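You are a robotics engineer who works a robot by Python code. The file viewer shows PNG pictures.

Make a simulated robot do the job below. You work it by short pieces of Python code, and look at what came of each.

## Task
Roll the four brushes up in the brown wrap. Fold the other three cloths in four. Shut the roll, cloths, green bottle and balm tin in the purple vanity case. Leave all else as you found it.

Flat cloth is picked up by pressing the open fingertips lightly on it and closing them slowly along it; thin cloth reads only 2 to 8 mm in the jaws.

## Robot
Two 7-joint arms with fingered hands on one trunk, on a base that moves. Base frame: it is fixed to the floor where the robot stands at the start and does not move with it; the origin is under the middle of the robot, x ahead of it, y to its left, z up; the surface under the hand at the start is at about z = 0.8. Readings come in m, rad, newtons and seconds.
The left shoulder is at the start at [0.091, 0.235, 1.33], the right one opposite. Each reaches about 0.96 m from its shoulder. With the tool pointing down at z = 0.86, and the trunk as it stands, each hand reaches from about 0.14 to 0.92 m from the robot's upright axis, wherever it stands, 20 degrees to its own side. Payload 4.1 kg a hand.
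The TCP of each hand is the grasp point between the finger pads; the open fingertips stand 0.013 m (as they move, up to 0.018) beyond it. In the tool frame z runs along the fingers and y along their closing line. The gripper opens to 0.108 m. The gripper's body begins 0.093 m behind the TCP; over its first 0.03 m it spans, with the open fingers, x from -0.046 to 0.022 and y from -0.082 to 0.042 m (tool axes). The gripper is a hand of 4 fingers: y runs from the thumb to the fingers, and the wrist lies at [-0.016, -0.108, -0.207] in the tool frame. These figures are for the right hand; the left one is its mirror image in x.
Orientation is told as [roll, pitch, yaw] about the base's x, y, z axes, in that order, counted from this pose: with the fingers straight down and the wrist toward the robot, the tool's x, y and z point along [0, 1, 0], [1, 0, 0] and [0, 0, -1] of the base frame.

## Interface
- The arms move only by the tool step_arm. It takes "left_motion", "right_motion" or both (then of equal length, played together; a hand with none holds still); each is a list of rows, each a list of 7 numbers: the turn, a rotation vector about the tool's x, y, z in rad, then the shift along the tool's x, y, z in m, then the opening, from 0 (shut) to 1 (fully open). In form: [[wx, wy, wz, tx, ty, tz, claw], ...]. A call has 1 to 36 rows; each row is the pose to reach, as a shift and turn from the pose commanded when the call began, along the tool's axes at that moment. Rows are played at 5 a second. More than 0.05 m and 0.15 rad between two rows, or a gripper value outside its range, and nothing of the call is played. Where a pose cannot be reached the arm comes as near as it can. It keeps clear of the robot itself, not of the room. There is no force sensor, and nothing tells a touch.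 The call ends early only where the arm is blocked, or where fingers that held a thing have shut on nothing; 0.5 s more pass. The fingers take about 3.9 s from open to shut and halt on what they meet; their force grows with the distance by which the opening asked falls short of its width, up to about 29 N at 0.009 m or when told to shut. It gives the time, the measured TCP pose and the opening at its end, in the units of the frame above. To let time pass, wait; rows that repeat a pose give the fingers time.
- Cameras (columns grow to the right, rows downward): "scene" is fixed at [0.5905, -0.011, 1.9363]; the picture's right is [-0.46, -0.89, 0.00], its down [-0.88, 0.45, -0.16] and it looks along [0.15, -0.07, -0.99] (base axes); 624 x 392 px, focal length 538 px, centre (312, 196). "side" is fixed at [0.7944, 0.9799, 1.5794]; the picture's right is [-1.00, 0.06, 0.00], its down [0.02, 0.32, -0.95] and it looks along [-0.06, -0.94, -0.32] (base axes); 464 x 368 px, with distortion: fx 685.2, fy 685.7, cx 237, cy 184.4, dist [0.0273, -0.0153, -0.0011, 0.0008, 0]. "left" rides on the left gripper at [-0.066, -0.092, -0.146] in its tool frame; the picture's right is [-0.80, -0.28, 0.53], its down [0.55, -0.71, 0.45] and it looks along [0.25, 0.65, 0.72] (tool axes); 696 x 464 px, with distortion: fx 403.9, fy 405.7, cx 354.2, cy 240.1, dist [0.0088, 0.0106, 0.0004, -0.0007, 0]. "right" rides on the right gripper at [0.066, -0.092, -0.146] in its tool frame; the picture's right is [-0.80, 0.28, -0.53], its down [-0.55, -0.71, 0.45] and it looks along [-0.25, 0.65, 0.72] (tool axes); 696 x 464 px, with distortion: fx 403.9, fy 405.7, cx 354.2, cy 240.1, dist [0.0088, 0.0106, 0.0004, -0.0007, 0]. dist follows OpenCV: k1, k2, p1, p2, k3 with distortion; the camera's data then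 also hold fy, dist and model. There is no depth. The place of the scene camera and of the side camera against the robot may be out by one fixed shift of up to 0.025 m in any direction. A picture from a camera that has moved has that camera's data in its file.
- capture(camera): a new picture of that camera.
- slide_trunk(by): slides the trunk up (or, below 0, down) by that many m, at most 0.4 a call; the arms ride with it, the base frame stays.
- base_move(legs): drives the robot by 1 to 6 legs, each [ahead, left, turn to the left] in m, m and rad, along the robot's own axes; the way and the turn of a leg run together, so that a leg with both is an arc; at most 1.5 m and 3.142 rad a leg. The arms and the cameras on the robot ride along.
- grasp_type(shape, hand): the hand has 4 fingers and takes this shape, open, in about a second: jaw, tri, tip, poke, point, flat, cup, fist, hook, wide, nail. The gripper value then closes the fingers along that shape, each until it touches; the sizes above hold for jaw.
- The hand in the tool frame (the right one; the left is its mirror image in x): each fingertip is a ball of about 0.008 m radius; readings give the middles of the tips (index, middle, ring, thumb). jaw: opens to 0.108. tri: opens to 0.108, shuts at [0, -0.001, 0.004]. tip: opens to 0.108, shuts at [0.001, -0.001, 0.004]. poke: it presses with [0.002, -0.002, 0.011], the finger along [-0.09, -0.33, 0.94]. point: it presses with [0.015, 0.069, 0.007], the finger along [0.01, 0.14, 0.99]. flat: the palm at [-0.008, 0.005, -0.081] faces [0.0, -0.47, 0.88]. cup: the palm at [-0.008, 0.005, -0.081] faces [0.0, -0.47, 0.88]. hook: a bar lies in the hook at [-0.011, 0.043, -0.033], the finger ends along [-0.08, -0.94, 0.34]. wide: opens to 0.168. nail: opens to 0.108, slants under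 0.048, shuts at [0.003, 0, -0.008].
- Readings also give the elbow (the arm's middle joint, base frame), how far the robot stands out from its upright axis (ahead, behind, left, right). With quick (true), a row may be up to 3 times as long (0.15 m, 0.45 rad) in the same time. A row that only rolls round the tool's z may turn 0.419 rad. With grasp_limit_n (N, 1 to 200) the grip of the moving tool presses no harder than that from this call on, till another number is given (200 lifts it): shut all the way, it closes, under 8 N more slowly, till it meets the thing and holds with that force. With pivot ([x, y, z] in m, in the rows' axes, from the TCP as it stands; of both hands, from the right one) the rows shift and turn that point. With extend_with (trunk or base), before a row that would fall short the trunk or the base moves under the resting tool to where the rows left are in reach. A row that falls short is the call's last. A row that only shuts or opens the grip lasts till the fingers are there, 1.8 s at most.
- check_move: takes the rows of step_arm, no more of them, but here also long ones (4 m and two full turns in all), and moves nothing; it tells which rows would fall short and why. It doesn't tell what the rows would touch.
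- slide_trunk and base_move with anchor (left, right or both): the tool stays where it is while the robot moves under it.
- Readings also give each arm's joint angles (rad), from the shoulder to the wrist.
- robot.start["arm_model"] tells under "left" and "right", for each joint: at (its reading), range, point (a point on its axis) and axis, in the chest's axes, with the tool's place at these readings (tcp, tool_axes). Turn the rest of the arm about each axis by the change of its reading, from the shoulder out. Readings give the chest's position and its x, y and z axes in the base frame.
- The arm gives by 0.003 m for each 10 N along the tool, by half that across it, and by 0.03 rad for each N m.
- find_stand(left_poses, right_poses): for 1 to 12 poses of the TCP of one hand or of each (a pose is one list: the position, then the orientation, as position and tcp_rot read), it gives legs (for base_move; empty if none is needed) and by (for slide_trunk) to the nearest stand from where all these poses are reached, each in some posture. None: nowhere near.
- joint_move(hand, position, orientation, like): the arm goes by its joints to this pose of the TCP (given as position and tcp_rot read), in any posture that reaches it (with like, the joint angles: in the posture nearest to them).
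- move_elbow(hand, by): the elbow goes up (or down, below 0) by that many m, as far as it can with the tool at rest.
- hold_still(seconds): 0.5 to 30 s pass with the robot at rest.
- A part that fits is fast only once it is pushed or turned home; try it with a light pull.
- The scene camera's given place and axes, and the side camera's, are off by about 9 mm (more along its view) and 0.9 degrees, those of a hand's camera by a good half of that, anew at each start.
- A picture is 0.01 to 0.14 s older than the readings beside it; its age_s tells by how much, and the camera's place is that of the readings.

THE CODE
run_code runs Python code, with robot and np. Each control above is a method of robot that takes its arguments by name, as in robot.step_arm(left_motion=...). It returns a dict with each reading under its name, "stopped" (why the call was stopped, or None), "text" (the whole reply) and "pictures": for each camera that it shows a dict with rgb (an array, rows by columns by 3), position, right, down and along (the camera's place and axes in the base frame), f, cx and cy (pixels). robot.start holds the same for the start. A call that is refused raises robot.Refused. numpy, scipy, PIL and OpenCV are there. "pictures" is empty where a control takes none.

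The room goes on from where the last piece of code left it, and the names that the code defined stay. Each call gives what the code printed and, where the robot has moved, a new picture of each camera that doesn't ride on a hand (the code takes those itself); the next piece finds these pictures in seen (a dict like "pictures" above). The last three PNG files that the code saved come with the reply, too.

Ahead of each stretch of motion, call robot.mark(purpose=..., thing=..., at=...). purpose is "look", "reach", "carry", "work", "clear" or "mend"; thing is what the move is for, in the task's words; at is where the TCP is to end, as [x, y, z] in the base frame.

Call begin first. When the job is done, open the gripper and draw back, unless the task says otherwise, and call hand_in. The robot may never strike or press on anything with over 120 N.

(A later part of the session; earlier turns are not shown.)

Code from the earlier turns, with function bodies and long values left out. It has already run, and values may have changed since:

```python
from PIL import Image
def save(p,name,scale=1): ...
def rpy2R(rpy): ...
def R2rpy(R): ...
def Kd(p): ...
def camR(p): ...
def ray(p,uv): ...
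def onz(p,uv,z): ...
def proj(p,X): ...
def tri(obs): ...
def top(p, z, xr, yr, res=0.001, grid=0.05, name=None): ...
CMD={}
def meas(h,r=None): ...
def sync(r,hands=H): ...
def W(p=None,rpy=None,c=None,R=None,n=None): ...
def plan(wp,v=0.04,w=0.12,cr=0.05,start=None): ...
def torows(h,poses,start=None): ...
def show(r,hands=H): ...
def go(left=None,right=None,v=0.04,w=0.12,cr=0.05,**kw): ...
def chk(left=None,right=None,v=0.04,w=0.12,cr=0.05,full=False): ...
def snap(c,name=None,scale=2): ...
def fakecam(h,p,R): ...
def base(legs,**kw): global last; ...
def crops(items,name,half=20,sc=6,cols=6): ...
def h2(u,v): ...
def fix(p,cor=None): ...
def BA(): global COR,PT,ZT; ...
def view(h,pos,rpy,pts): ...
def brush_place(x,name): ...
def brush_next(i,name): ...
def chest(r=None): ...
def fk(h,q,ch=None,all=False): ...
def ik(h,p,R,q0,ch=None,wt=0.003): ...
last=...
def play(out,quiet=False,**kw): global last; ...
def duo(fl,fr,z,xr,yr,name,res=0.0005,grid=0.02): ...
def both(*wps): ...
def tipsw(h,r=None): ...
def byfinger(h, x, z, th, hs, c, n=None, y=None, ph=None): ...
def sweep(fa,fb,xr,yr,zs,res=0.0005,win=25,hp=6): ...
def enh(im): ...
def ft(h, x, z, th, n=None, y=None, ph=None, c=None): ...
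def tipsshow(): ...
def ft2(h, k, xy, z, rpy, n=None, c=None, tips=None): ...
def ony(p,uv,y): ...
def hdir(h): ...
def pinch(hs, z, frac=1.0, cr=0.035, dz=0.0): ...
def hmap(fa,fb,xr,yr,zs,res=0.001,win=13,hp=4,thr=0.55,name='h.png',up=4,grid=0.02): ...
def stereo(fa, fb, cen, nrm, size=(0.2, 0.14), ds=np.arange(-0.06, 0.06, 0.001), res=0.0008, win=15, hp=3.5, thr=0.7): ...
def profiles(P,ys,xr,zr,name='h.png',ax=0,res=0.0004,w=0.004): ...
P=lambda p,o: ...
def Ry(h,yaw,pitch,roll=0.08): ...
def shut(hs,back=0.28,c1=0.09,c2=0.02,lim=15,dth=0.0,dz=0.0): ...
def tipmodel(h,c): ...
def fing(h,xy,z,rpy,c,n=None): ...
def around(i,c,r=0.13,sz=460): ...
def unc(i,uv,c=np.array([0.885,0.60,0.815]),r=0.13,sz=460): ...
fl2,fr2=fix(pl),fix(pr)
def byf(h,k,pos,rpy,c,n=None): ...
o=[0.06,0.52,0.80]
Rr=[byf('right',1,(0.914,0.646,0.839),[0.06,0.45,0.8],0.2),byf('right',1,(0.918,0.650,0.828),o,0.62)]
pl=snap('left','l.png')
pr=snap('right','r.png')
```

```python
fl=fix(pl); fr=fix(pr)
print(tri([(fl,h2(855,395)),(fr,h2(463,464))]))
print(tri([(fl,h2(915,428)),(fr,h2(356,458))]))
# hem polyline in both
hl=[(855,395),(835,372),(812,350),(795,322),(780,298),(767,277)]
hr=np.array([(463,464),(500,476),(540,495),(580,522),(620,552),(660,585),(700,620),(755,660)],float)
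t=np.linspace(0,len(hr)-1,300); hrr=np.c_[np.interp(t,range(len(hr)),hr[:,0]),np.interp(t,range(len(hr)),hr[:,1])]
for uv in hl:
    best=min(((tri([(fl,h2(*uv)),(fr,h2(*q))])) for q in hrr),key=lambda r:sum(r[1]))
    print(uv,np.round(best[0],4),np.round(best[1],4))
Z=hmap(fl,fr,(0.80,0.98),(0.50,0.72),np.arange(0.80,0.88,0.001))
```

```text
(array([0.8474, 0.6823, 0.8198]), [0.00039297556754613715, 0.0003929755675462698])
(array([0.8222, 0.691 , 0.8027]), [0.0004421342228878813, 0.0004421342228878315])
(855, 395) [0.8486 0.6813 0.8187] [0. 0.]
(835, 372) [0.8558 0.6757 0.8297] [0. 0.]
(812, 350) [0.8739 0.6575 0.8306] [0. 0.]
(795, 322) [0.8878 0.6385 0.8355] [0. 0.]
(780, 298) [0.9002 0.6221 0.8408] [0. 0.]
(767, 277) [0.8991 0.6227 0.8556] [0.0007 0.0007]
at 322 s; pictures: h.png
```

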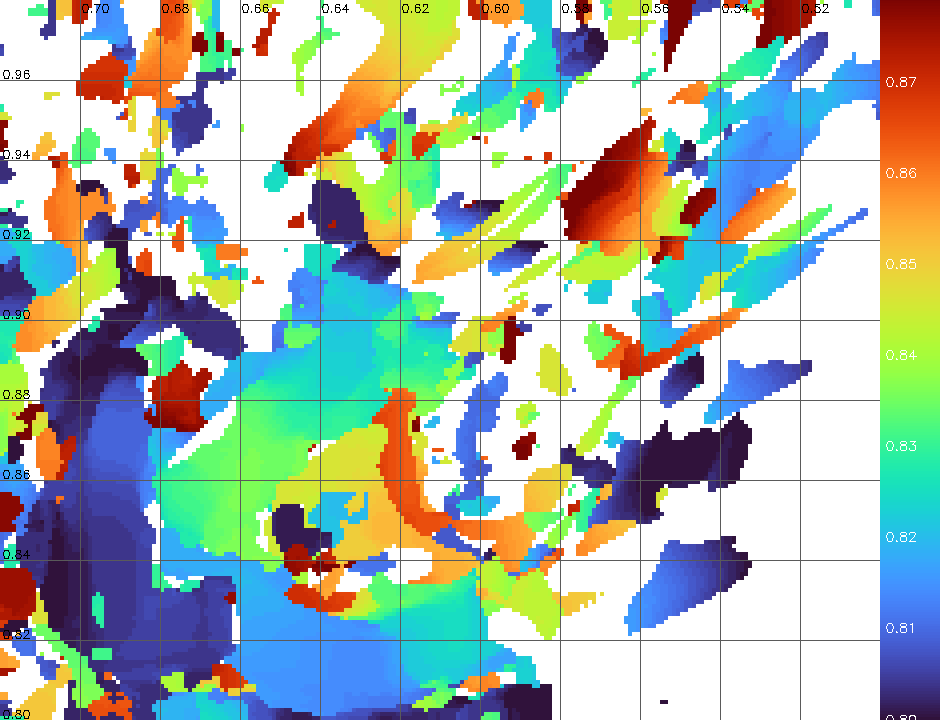

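```python
d3=np.array([0.69,0.72,0]);d3/=np.linalg.norm(d3)
rp=(0.06,0.52,0.80)
m0=np.array([0.9149,0.6482,0.8308])
w1=byf('right',1,m0-d3*0.010+[0,0,-0.0075],rp,0.60)
w2=byf('right',1,m0-d3*0.043+[0,0,-0.0065],rp,0.56)
robot.mark(purpose='reach',thing='white cloth',at=list(w2['p']))
go(right=[w1,w2],v=0.014,quiet=True); tipsshow()
pl=snap('left','l.png'); pr=snap('right','r.png')
```

```text
left [[0.798, 0.8443, 0.9212], [0.8135, 0.8547, 0.9201], [0.8278, 0.8664, 0.9226], [0.7759, 0.8941, 0.9106]] dz -0.0001
right [[0.872, 0.6312, 0.8261], [0.8855, 0.6182, 0.8247], [0.8993, 0.6065, 0.8268], [0.8355, 0.5754, 0.864]] dz 0.0003
pic 179 left
pic 180 right
at 324 s; pictures: scene, side, l.png, r.png
```

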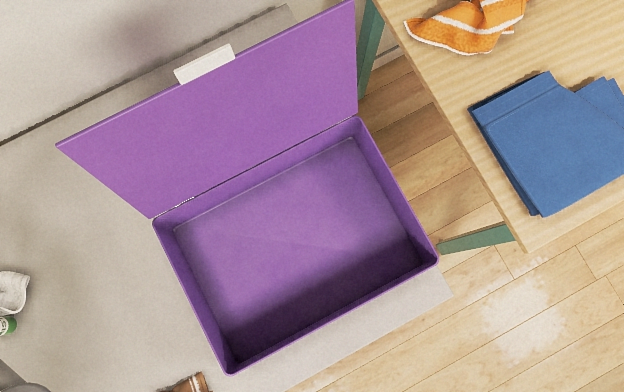

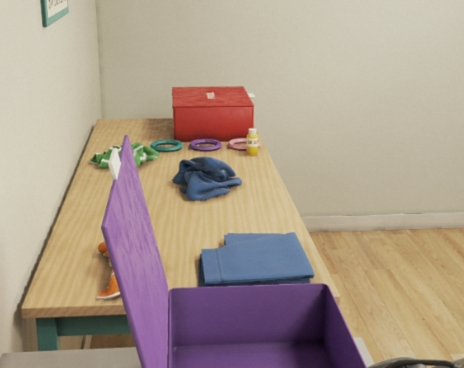

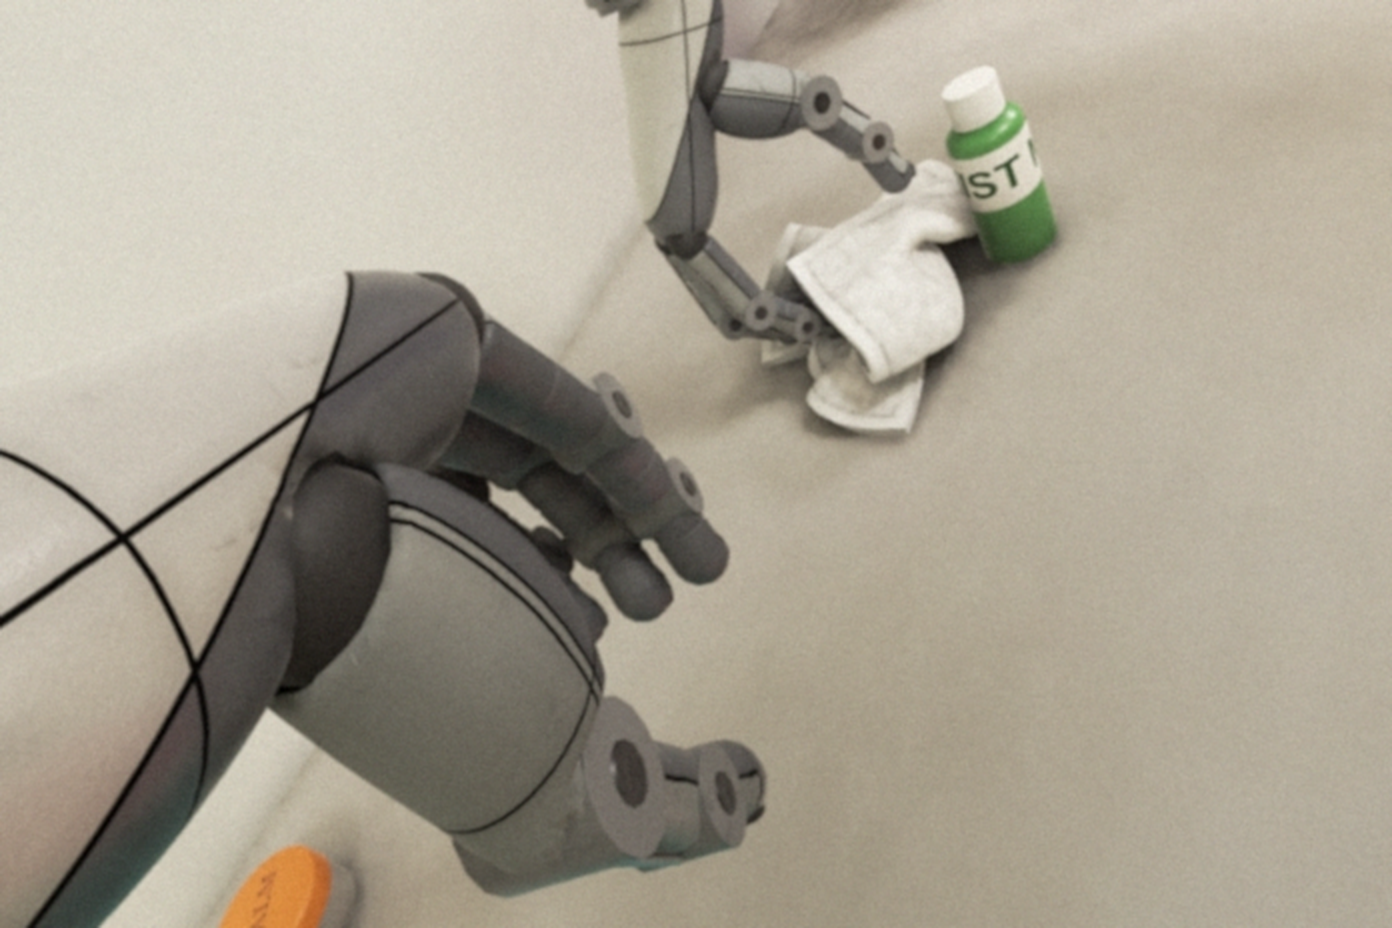

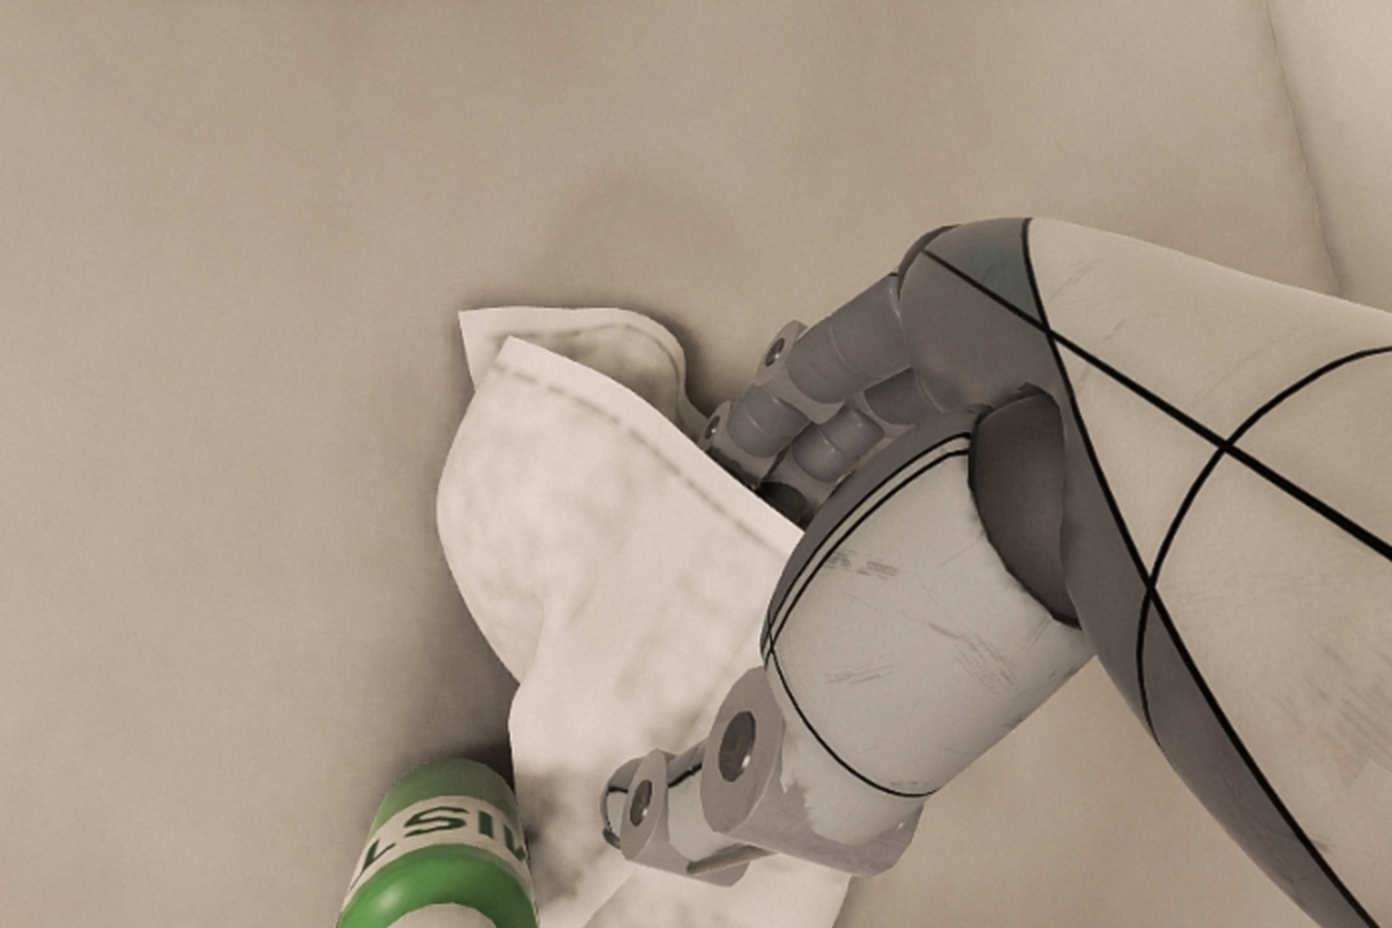

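```python
fl=fix(pl); fr=fix(pr)
hl=[(872,380),(860,350),(845,330),(825,308),(805,286),(788,265)]
hr=np.array([(510,336),(560,358),(620,385),(680,430),(740,480),(800,528),(860,576),(920,625)],float)
t=np.linspace(0,len(hr)-1,400); hrr=np.c_[np.interp(t,range(len(hr)),hr[:,0]),np.interp(t,range(len(hr)),hr[:,1])]
for uv in hl:
    best=min(((tri([(fl,h2(*uv)),(fr,h2(*q))])+(q,)) for q in hrr),key=lambda r:sum(r[1]))
    print(uv,np.round(best[0],4),np.round(best[1],4),best[2].round())
print(np.round(proj(fl,tipsw('right'))*2)); print(np.round(proj(fr,tipsw('right'))*2))
im=Image.fromarray(np.asarray(pl['rgb']).astype(np.uint8)).crop((330,50,540,230)).resize((1260,1080),Image.BICUBIC); im.save('z.png')
Z=hmap(fl,fr,(0.80,0.94),(0.53,0.71),np.arange(0.80,0.88,0.001),up=5)
```

```text
(872, 380) [0.8401 0.6758 0.8215] [0. 0.] [536. 348.]
(860, 350) [0.8414 0.6705 0.836 ] [0. 0.] [552. 355.]
(845, 330) [0.8474 0.664  0.8438] [0. 0.] [588. 371.]
(825, 308) [0.8599 0.6507 0.8486] [0. 0.] [659. 414.]
(805, 286) [0.8794 0.6271 0.8476] [0. 0.] [761. 497.]
(788, 265) [0.8967 0.6057 0.8488] [0. 0.] [849. 568.]
[[833. 320.]
 [818. 310.]
 [801. 298.]
 [897. 173.]]
[[702. 491.]
 [759. 528.]
 [820. 558.]
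 [647. 798.]]
at 324 s; pictures: z.png, h.png
```

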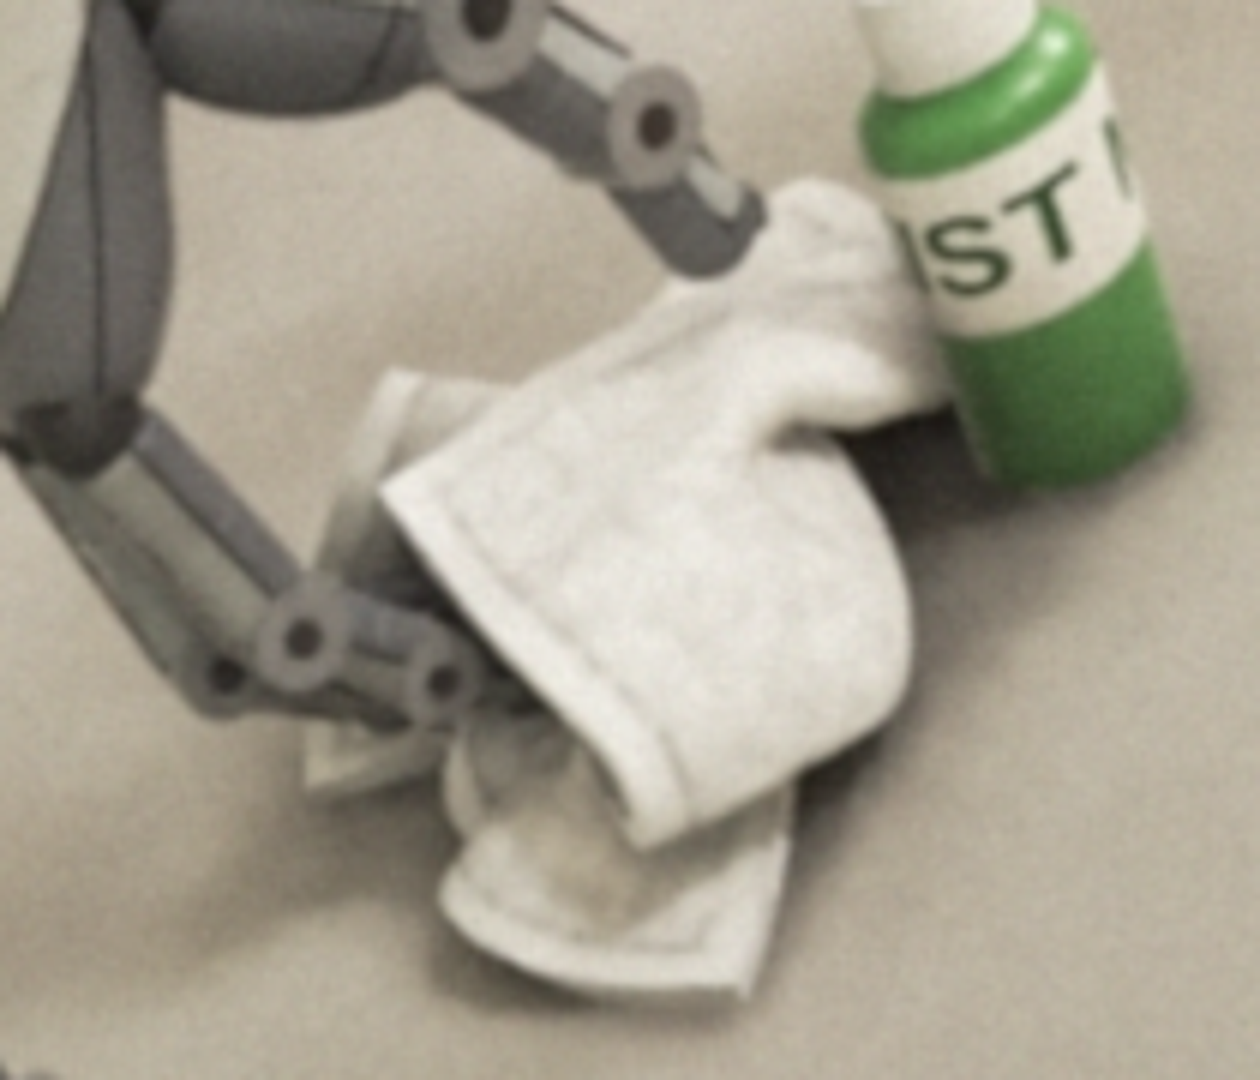

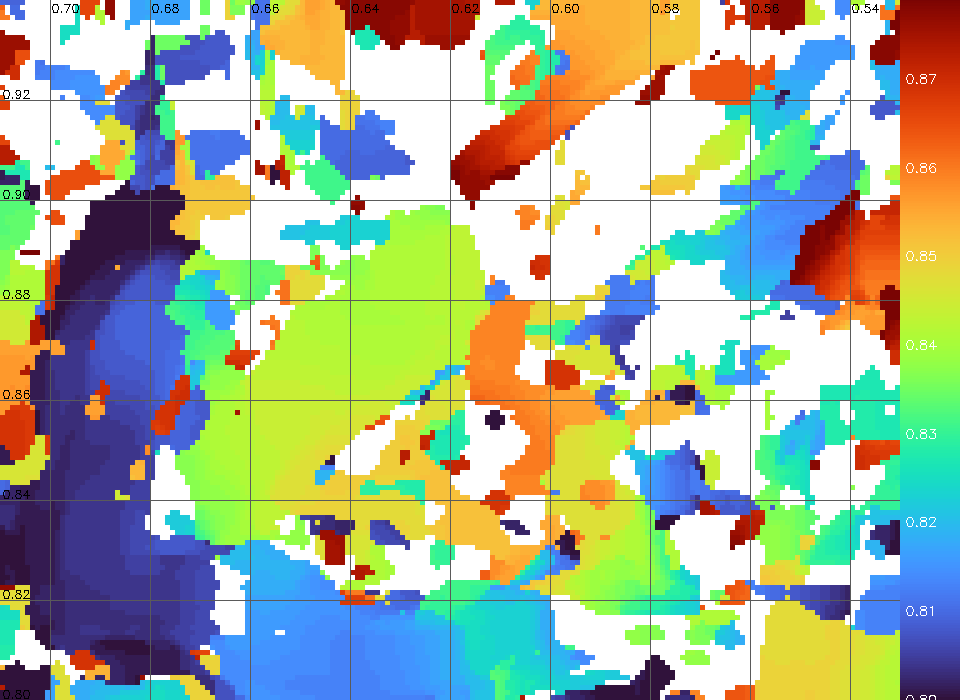

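```python
w1=byf('right',1,(0.8745,0.6035,0.8345),(0.06,0.58,0.78),0.37)
w2=byf('right',1,(0.8725,0.6020,0.846),(0.06,0.62,0.76),0.10)
w3=byf('right',1,(0.8715,0.6010,0.849),(0.06,0.62,0.76),0.0,n=3)
for w in (w1,w2,w3): print(np.round(w['p']+tipmodel('right',w['c'])@w['R'].T,4).tolist())
robot.mark(purpose='reach',thing='white cloth',at=list(w3['p']))
go(right=[w1,w2,w3],v=0.014,cr=0.04,quiet=True,grasp_limit_n=15); tipsshow(); print(last['right_width'])
pl=snap('left'); pr=snap('right','r.png')
Image.fromarray(np.asarray(pl['rgb']).astype(np.uint8)).crop((330,30,540,230)).resize((1050,1000),Image.BICUBIC).save('z.png')
```

```text
[[0.8617, 0.6171, 0.8353], [0.8745, 0.6035, 0.8345], [0.8883, 0.5915, 0.8366], [0.8364, 0.5766, 0.8664]]
[[0.86, 0.6159, 0.8468], [0.8725, 0.602, 0.846], [0.8861, 0.5898, 0.848], [0.8506, 0.5947, 0.8629]]
[[0.859, 0.6149, 0.8498], [0.8715, 0.601, 0.849], [0.8851, 0.5888, 0.851], [0.8554, 0.6004, 0.8596]]
left [[0.7979, 0.8443, 0.9213], [0.8134, 0.8547, 0.9202], [0.8277, 0.8664, 0.9227], [0.7758, 0.8941, 0.9107]] dz 0.0
right [[0.8613, 0.6165, 0.8487], [0.8735, 0.6039, 0.8499], [0.8848, 0.5908, 0.8512], [0.8587, 0.6052, 0.8602]] dz 0.0003
0.0103
pic 181 left
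pic 182 right
at 328 s; pictures: scene, side, r.png, z.png
```

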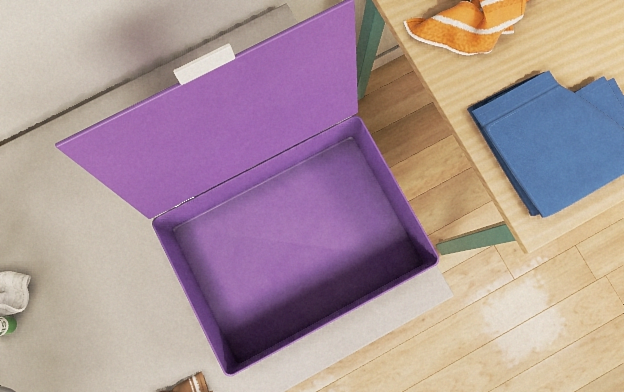

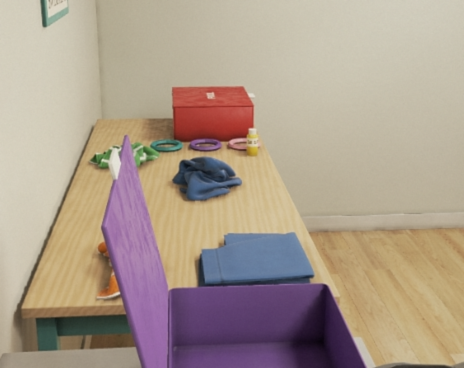

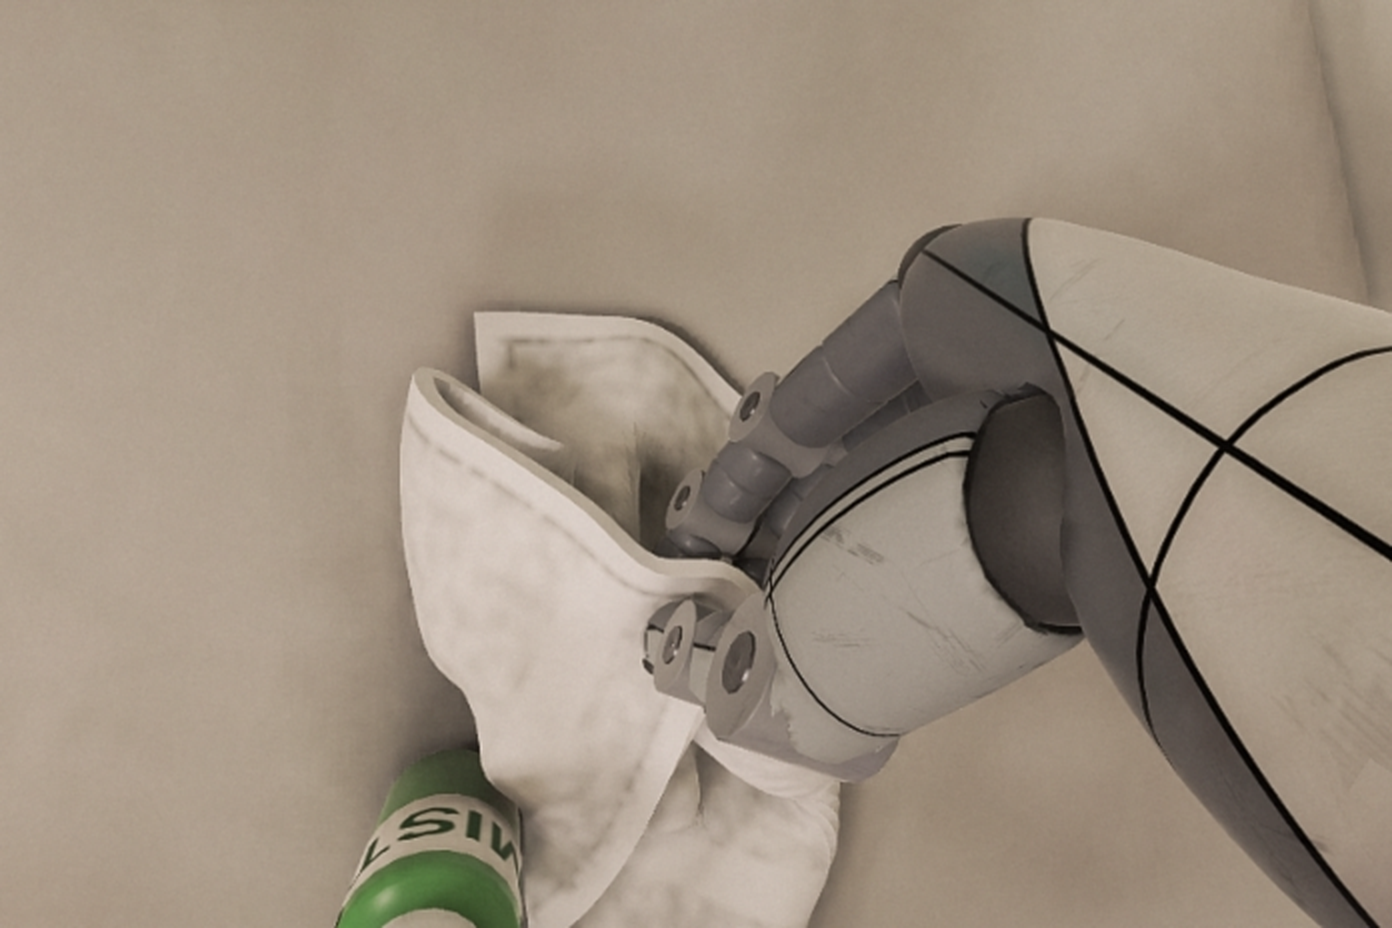

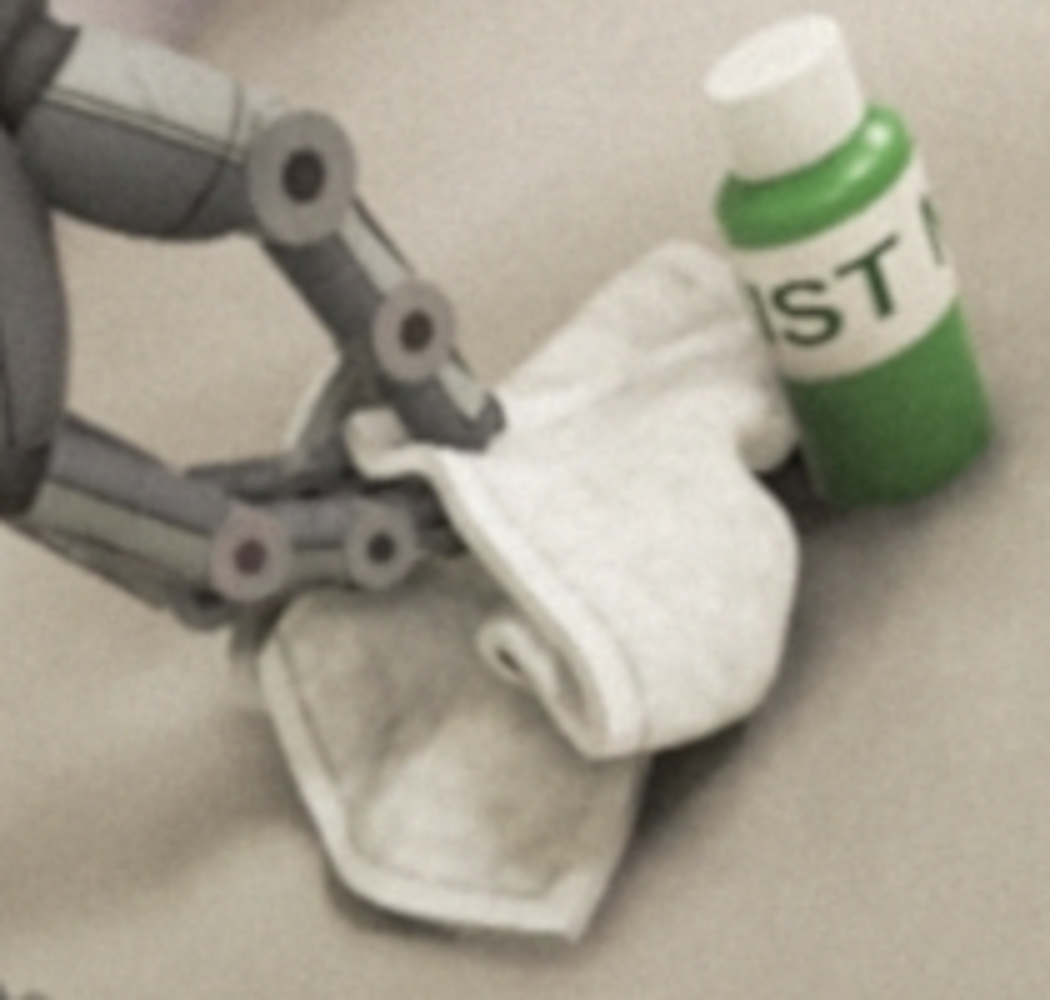

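```python
R_=[W((0.89,0.63,0.92),(0.06,0.48,0.72)),W((0.87,0.68,1.05),(0.06,0.25,0.45)),W((0.80,0.70,1.12),(0.06,0.1,0.2)),W((0.70,0.68,1.135),(0.06,0,0))]
L_=[W((0.76,0.90,0.94),(-0.3,-0.15,-0.7),c=0.42),W((0.70,0.93,0.96),(-0.6,-0.08,-0.35),c=0.5),W((0.66,0.93,0.97),(-0.8,0,-0.1),c=0.5),W((0.65,0.92,0.97),(-0.9,0,0),c=0.5)]
r=chk(L_,R_); print(r['text'][:600])
```

```text
13 rows: every row is in reach
left fingertips at the last pose, as now bent (base frame): [[0.677, 0.912, 0.975], [0.677, 0.924, 0.96], [0.677, 0.939, 0.948], [0.622, 0.92, 0.967]]
right fingertips at the last pose, as now bent (base frame): [[0.711, 0.69, 1.132], [0.71, 0.671, 1.133], [0.708, 0.654, 1.134], [0.696, 0.683, 1.135]]
every row is in reach
left fingertips at the last pose, as now bent (base frame): [[0.677, 0.912, 0.975], [0.677, 0.924, 0.96], [0.677, 0.939, 0.948], [0.622, 0.92, 0.967]]
right fingertips at the last pose, as now bent (base frame): [[0.711, 0.69, 1.132], [0.71, 0.671, 1.133], [0.708, 0.654, 1.134], [0.696, 0.683, 1.135]]
at 328 s; pictures: scene, side
```

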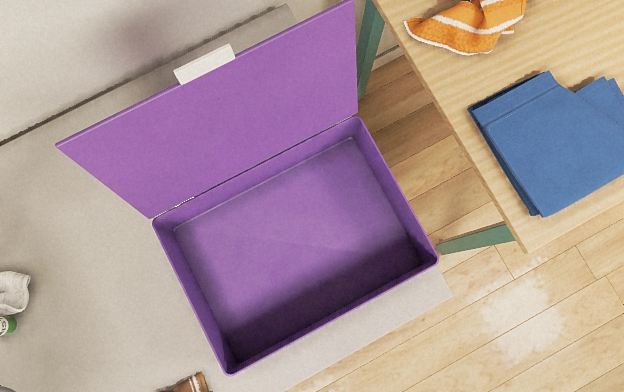

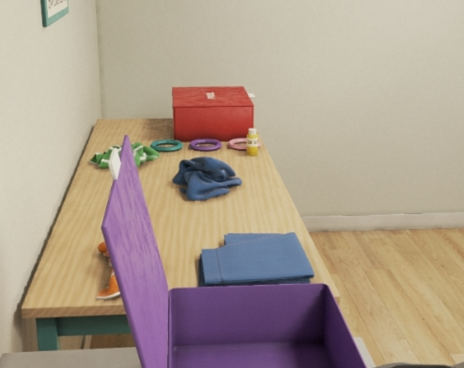

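```python
robot.mark(purpose='work',thing='white cloth',at=[0.87,0.69,1.08])
R_=[W((0.89,0.63,0.92),(0.06,0.48,0.72)),W((0.885,0.67,1.02),(0.06,0.3,0.5)),W((0.86,0.70,1.10),(0.06,0.15,0.3))]
L_=[W((0.76,0.90,0.94),(-0.3,-0.15,-0.7),c=0.42),W((0.72,0.92,0.955),(-0.5,-0.1,-0.45),c=0.5),W((0.69,0.93,0.965),(-0.7,-0.05,-0.2),c=0.5)]
go(left=L_,right=R_,v=0.03,quiet=True); print(last['right_width'])
pl=snap('left','l.png'); pr=snap('right','r.png')
```

```text
0.0068
pic 183 left
pic 184 right
at 331 s; pictures: scene, side, l.png, r.png
```

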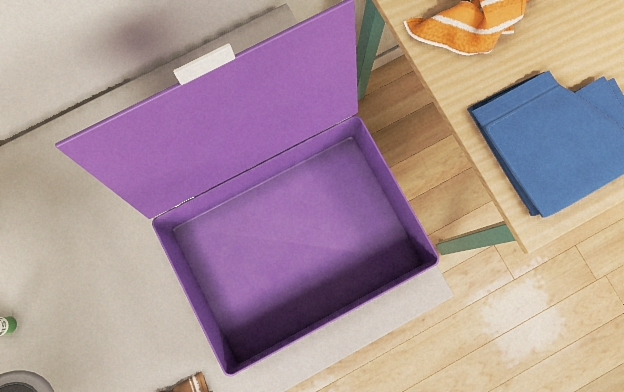

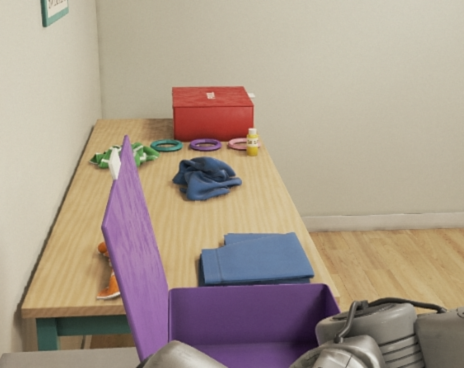

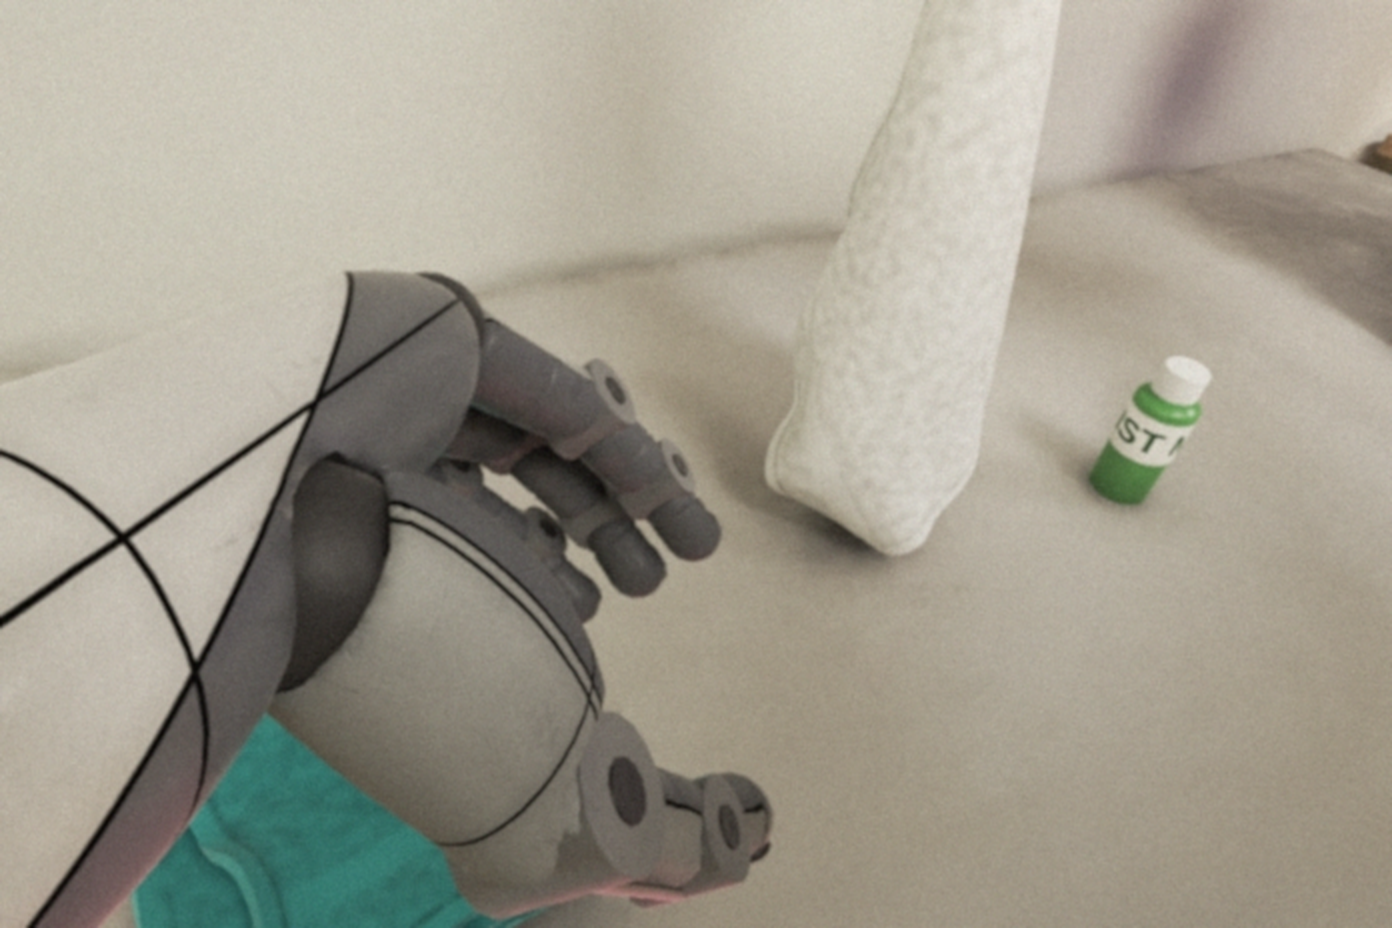

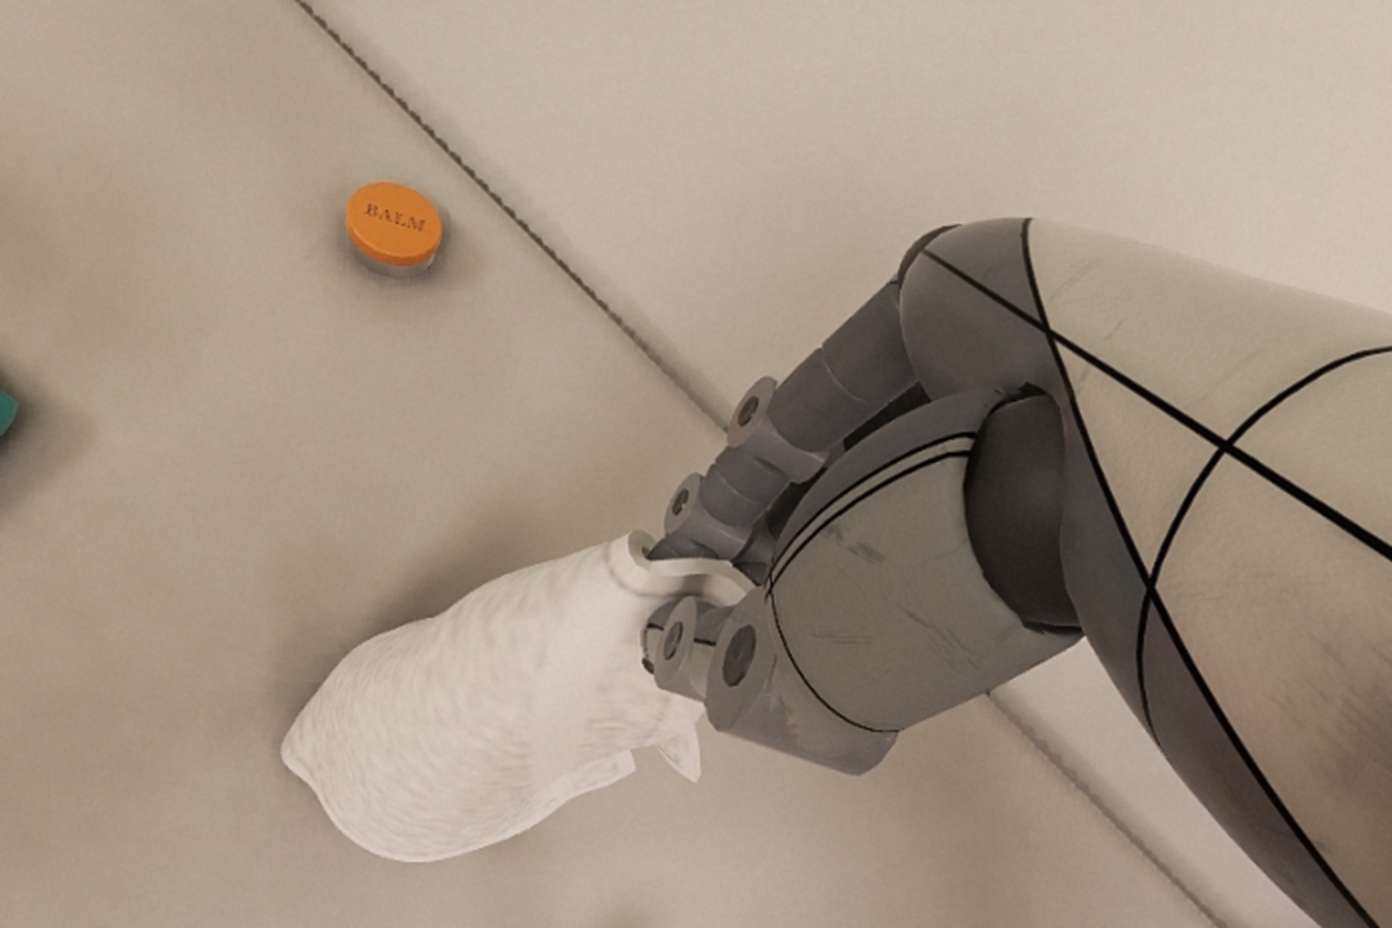

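```python
fl=fix(pl); fr=fix(pr)
for uv in [(697,780),(633,765),(283,752),(410,860)]:
    print(uv,[np.round(onz(fr,h2(*uv),z),3).tolist() for z in (0.80,0.84,0.88,0.92)])
print(tri([(fl,h2(897,555)),(fr,h2(283,752))]))
for uv in [(767,470),(897,555),(972,470),(797,380)]:
    print(uv,[np.round(onz(fl,h2(*uv),z),3).tolist() for z in (0.80,0.84,0.88,0.92)])
Image.fromarray(np.asarray(pr['rgb']).astype(np.uint8)).crop((120,240,400,450)).resize((1120,840),Image.BICUBIC).save('z.png')
R_=[W((0.80,0.72,1.15),(0.06,0.05,0.9)),W((0.72,0.69,1.16),(0.06,0,1.6))]
print(chk(None,R_)['text'][:300])
```

```text
(697, 780) [[0.946, 0.588, 0.8], [0.931, 0.6, 0.84], [0.916, 0.612, 0.88], [0.902, 0.625, 0.92]]
(633, 765) [[0.925, 0.623, 0.8], [0.912, 0.633, 0.84], [0.899, 0.642, 0.88], [0.886, 0.651, 0.92]]
(283, 752) [[0.808, 0.762, 0.8], [0.805, 0.76, 0.84], [0.803, 0.757, 0.88], [0.8, 0.754, 0.92]]
(410, 860) [[0.814, 0.681, 0.8], [0.81, 0.685, 0.84], [0.807, 0.69, 0.88], [0.804, 0.694, 0.92]]
(array([0.7974, 0.755 , 0.8219]), [0.010862981920553665, 0.01086298192055356])
(767, 470) [[0.888, 0.764, 0.8], [0.852, 0.793, 0.84], [0.816, 0.822, 0.88], [0.779, 0.851, 0.92]]
(897, 555) [[0.801, 0.732, 0.8], [0.776, 0.765, 0.84], [0.751, 0.798, 0.88], [0.725, 0.831, 0.92]]
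(972, 470) [[0.841, 0.642, 0.8], [0.811, 0.686, 0.84], [0.78, 0.73, 0.88], [0.75, 0.774, 0.92]]
(797, 380) [[0.961, 0.697, 0.8], [0.916, 0.734, 0.84], [0.87, 0.771, 0.88], [0.825, 0.809, 0.92]]
13 rows: every row is in reach
right fingertips at the last pose, as now bent (base frame): [[0.711, 0.702, 1.157], [0.729, 0.702, 1.157], [0.746, 0.697, 1.159], [0.718, 0.687, 1.159]]
every row is in reach
right fingertips at the last pose, as now bent (base frame): [[0.711, 0.702, 1.157], [0.729, 0.702, 1.157], [0.746, 0.697, 1.159], [0.718, 0.687, 1.159]]
at 334 s; pictures: scene, side, z.png
```

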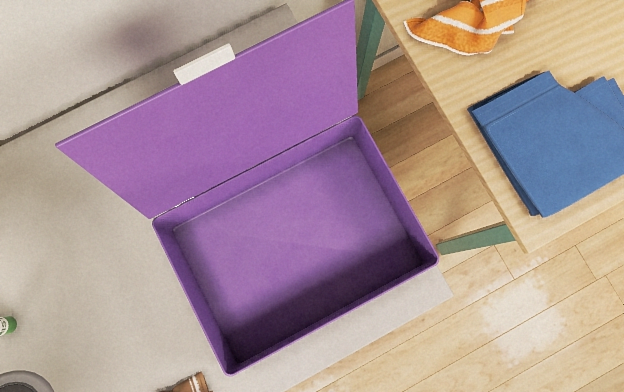

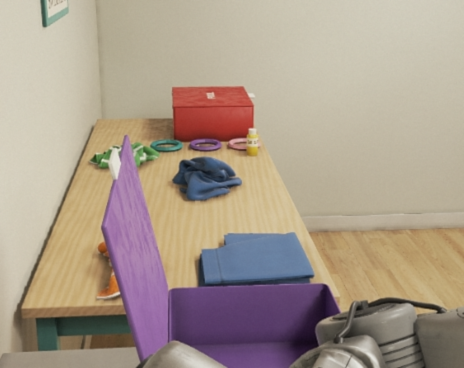

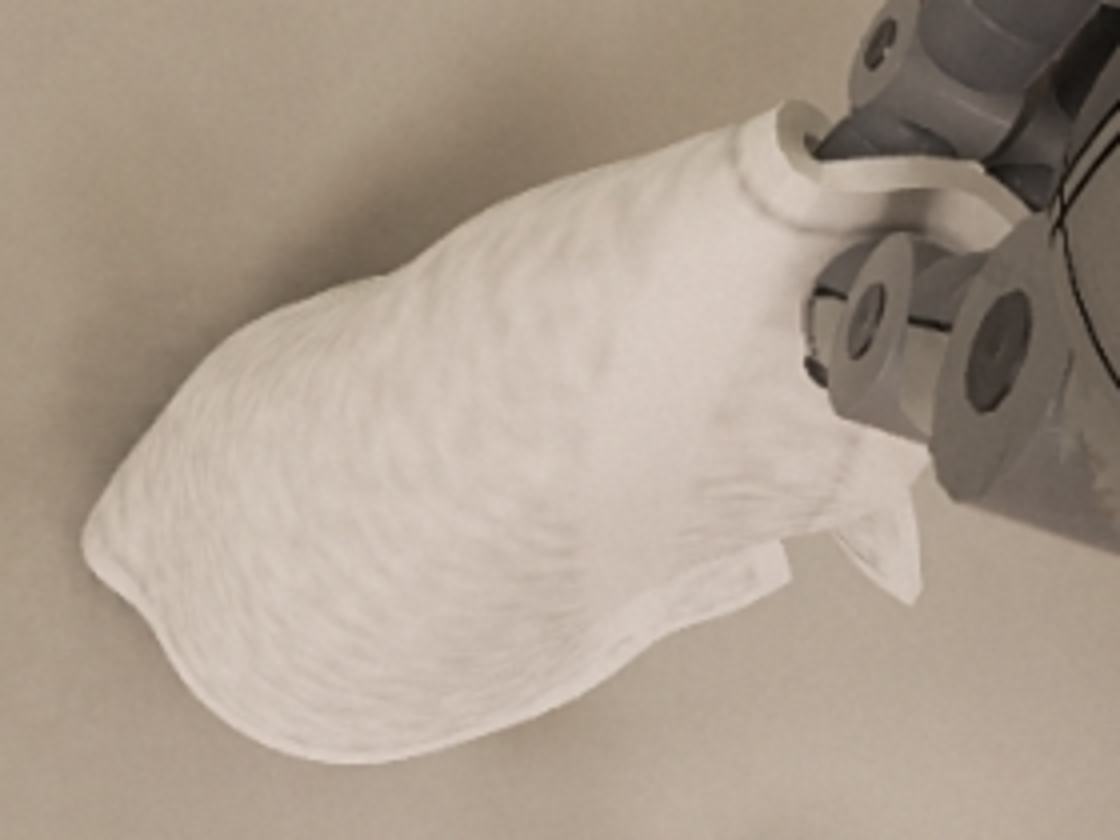

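```python
robot.mark(purpose='work',thing='white cloth',at=[0.70,0.70,1.17])
R_=[W((0.83,0.72,1.165),(0.06,0.08,0.7)),W((0.76,0.715,1.18),(0.06,0,1.15)),W((0.70,0.70,1.17),(0.06,0,1.57))]
L_=[W((0.69,0.93,0.965),(-0.9,0,-0.1),c=0.5)]
go(left=L_,right=R_,v=0.03,quiet=True); print(last['right_width'])
pl=snap('left','l.png'); pr=snap('right','r.png')
```

```text
Traceback (most recent call last):
  File "code149", line 4, in <module>
    go(left=L_,right=R_,v=0.03,quiet=True); print(last['right_width'])
    ~~^^^^^^^^^^^^^^^^^^^^^^^^^^^^^^^^^^^^
  File "code3", line 75, in go
    return play(plan(wp,v,w,cr),**kw)
                ~~~~^^^^^^^^^^^
  File "code3", line 22, in plan
    assert len(wp[h])==N
           ^^^^^^^^^^^^^
AssertionError
at 334 s; pictures: none, as the robot has not moved
```

```python
L_=[W((0.69,0.935,0.968),(-0.77,-0.03,-0.15),c=0.5),W((0.68,0.94,0.97),(-0.84,0,-0.1)),W((0.67,0.94,0.97),(-0.9,0,-0.05))]
go(left=L_,right=R_,v=0.03,quiet=True); print(last['right_width'])
pl=snap('left','l.png'); pr=snap('right','r.png')
```

```text
0.0034
pic 185 left
pic 186 right
at 339 s; pictures: scene, side, l.png, r.png
```

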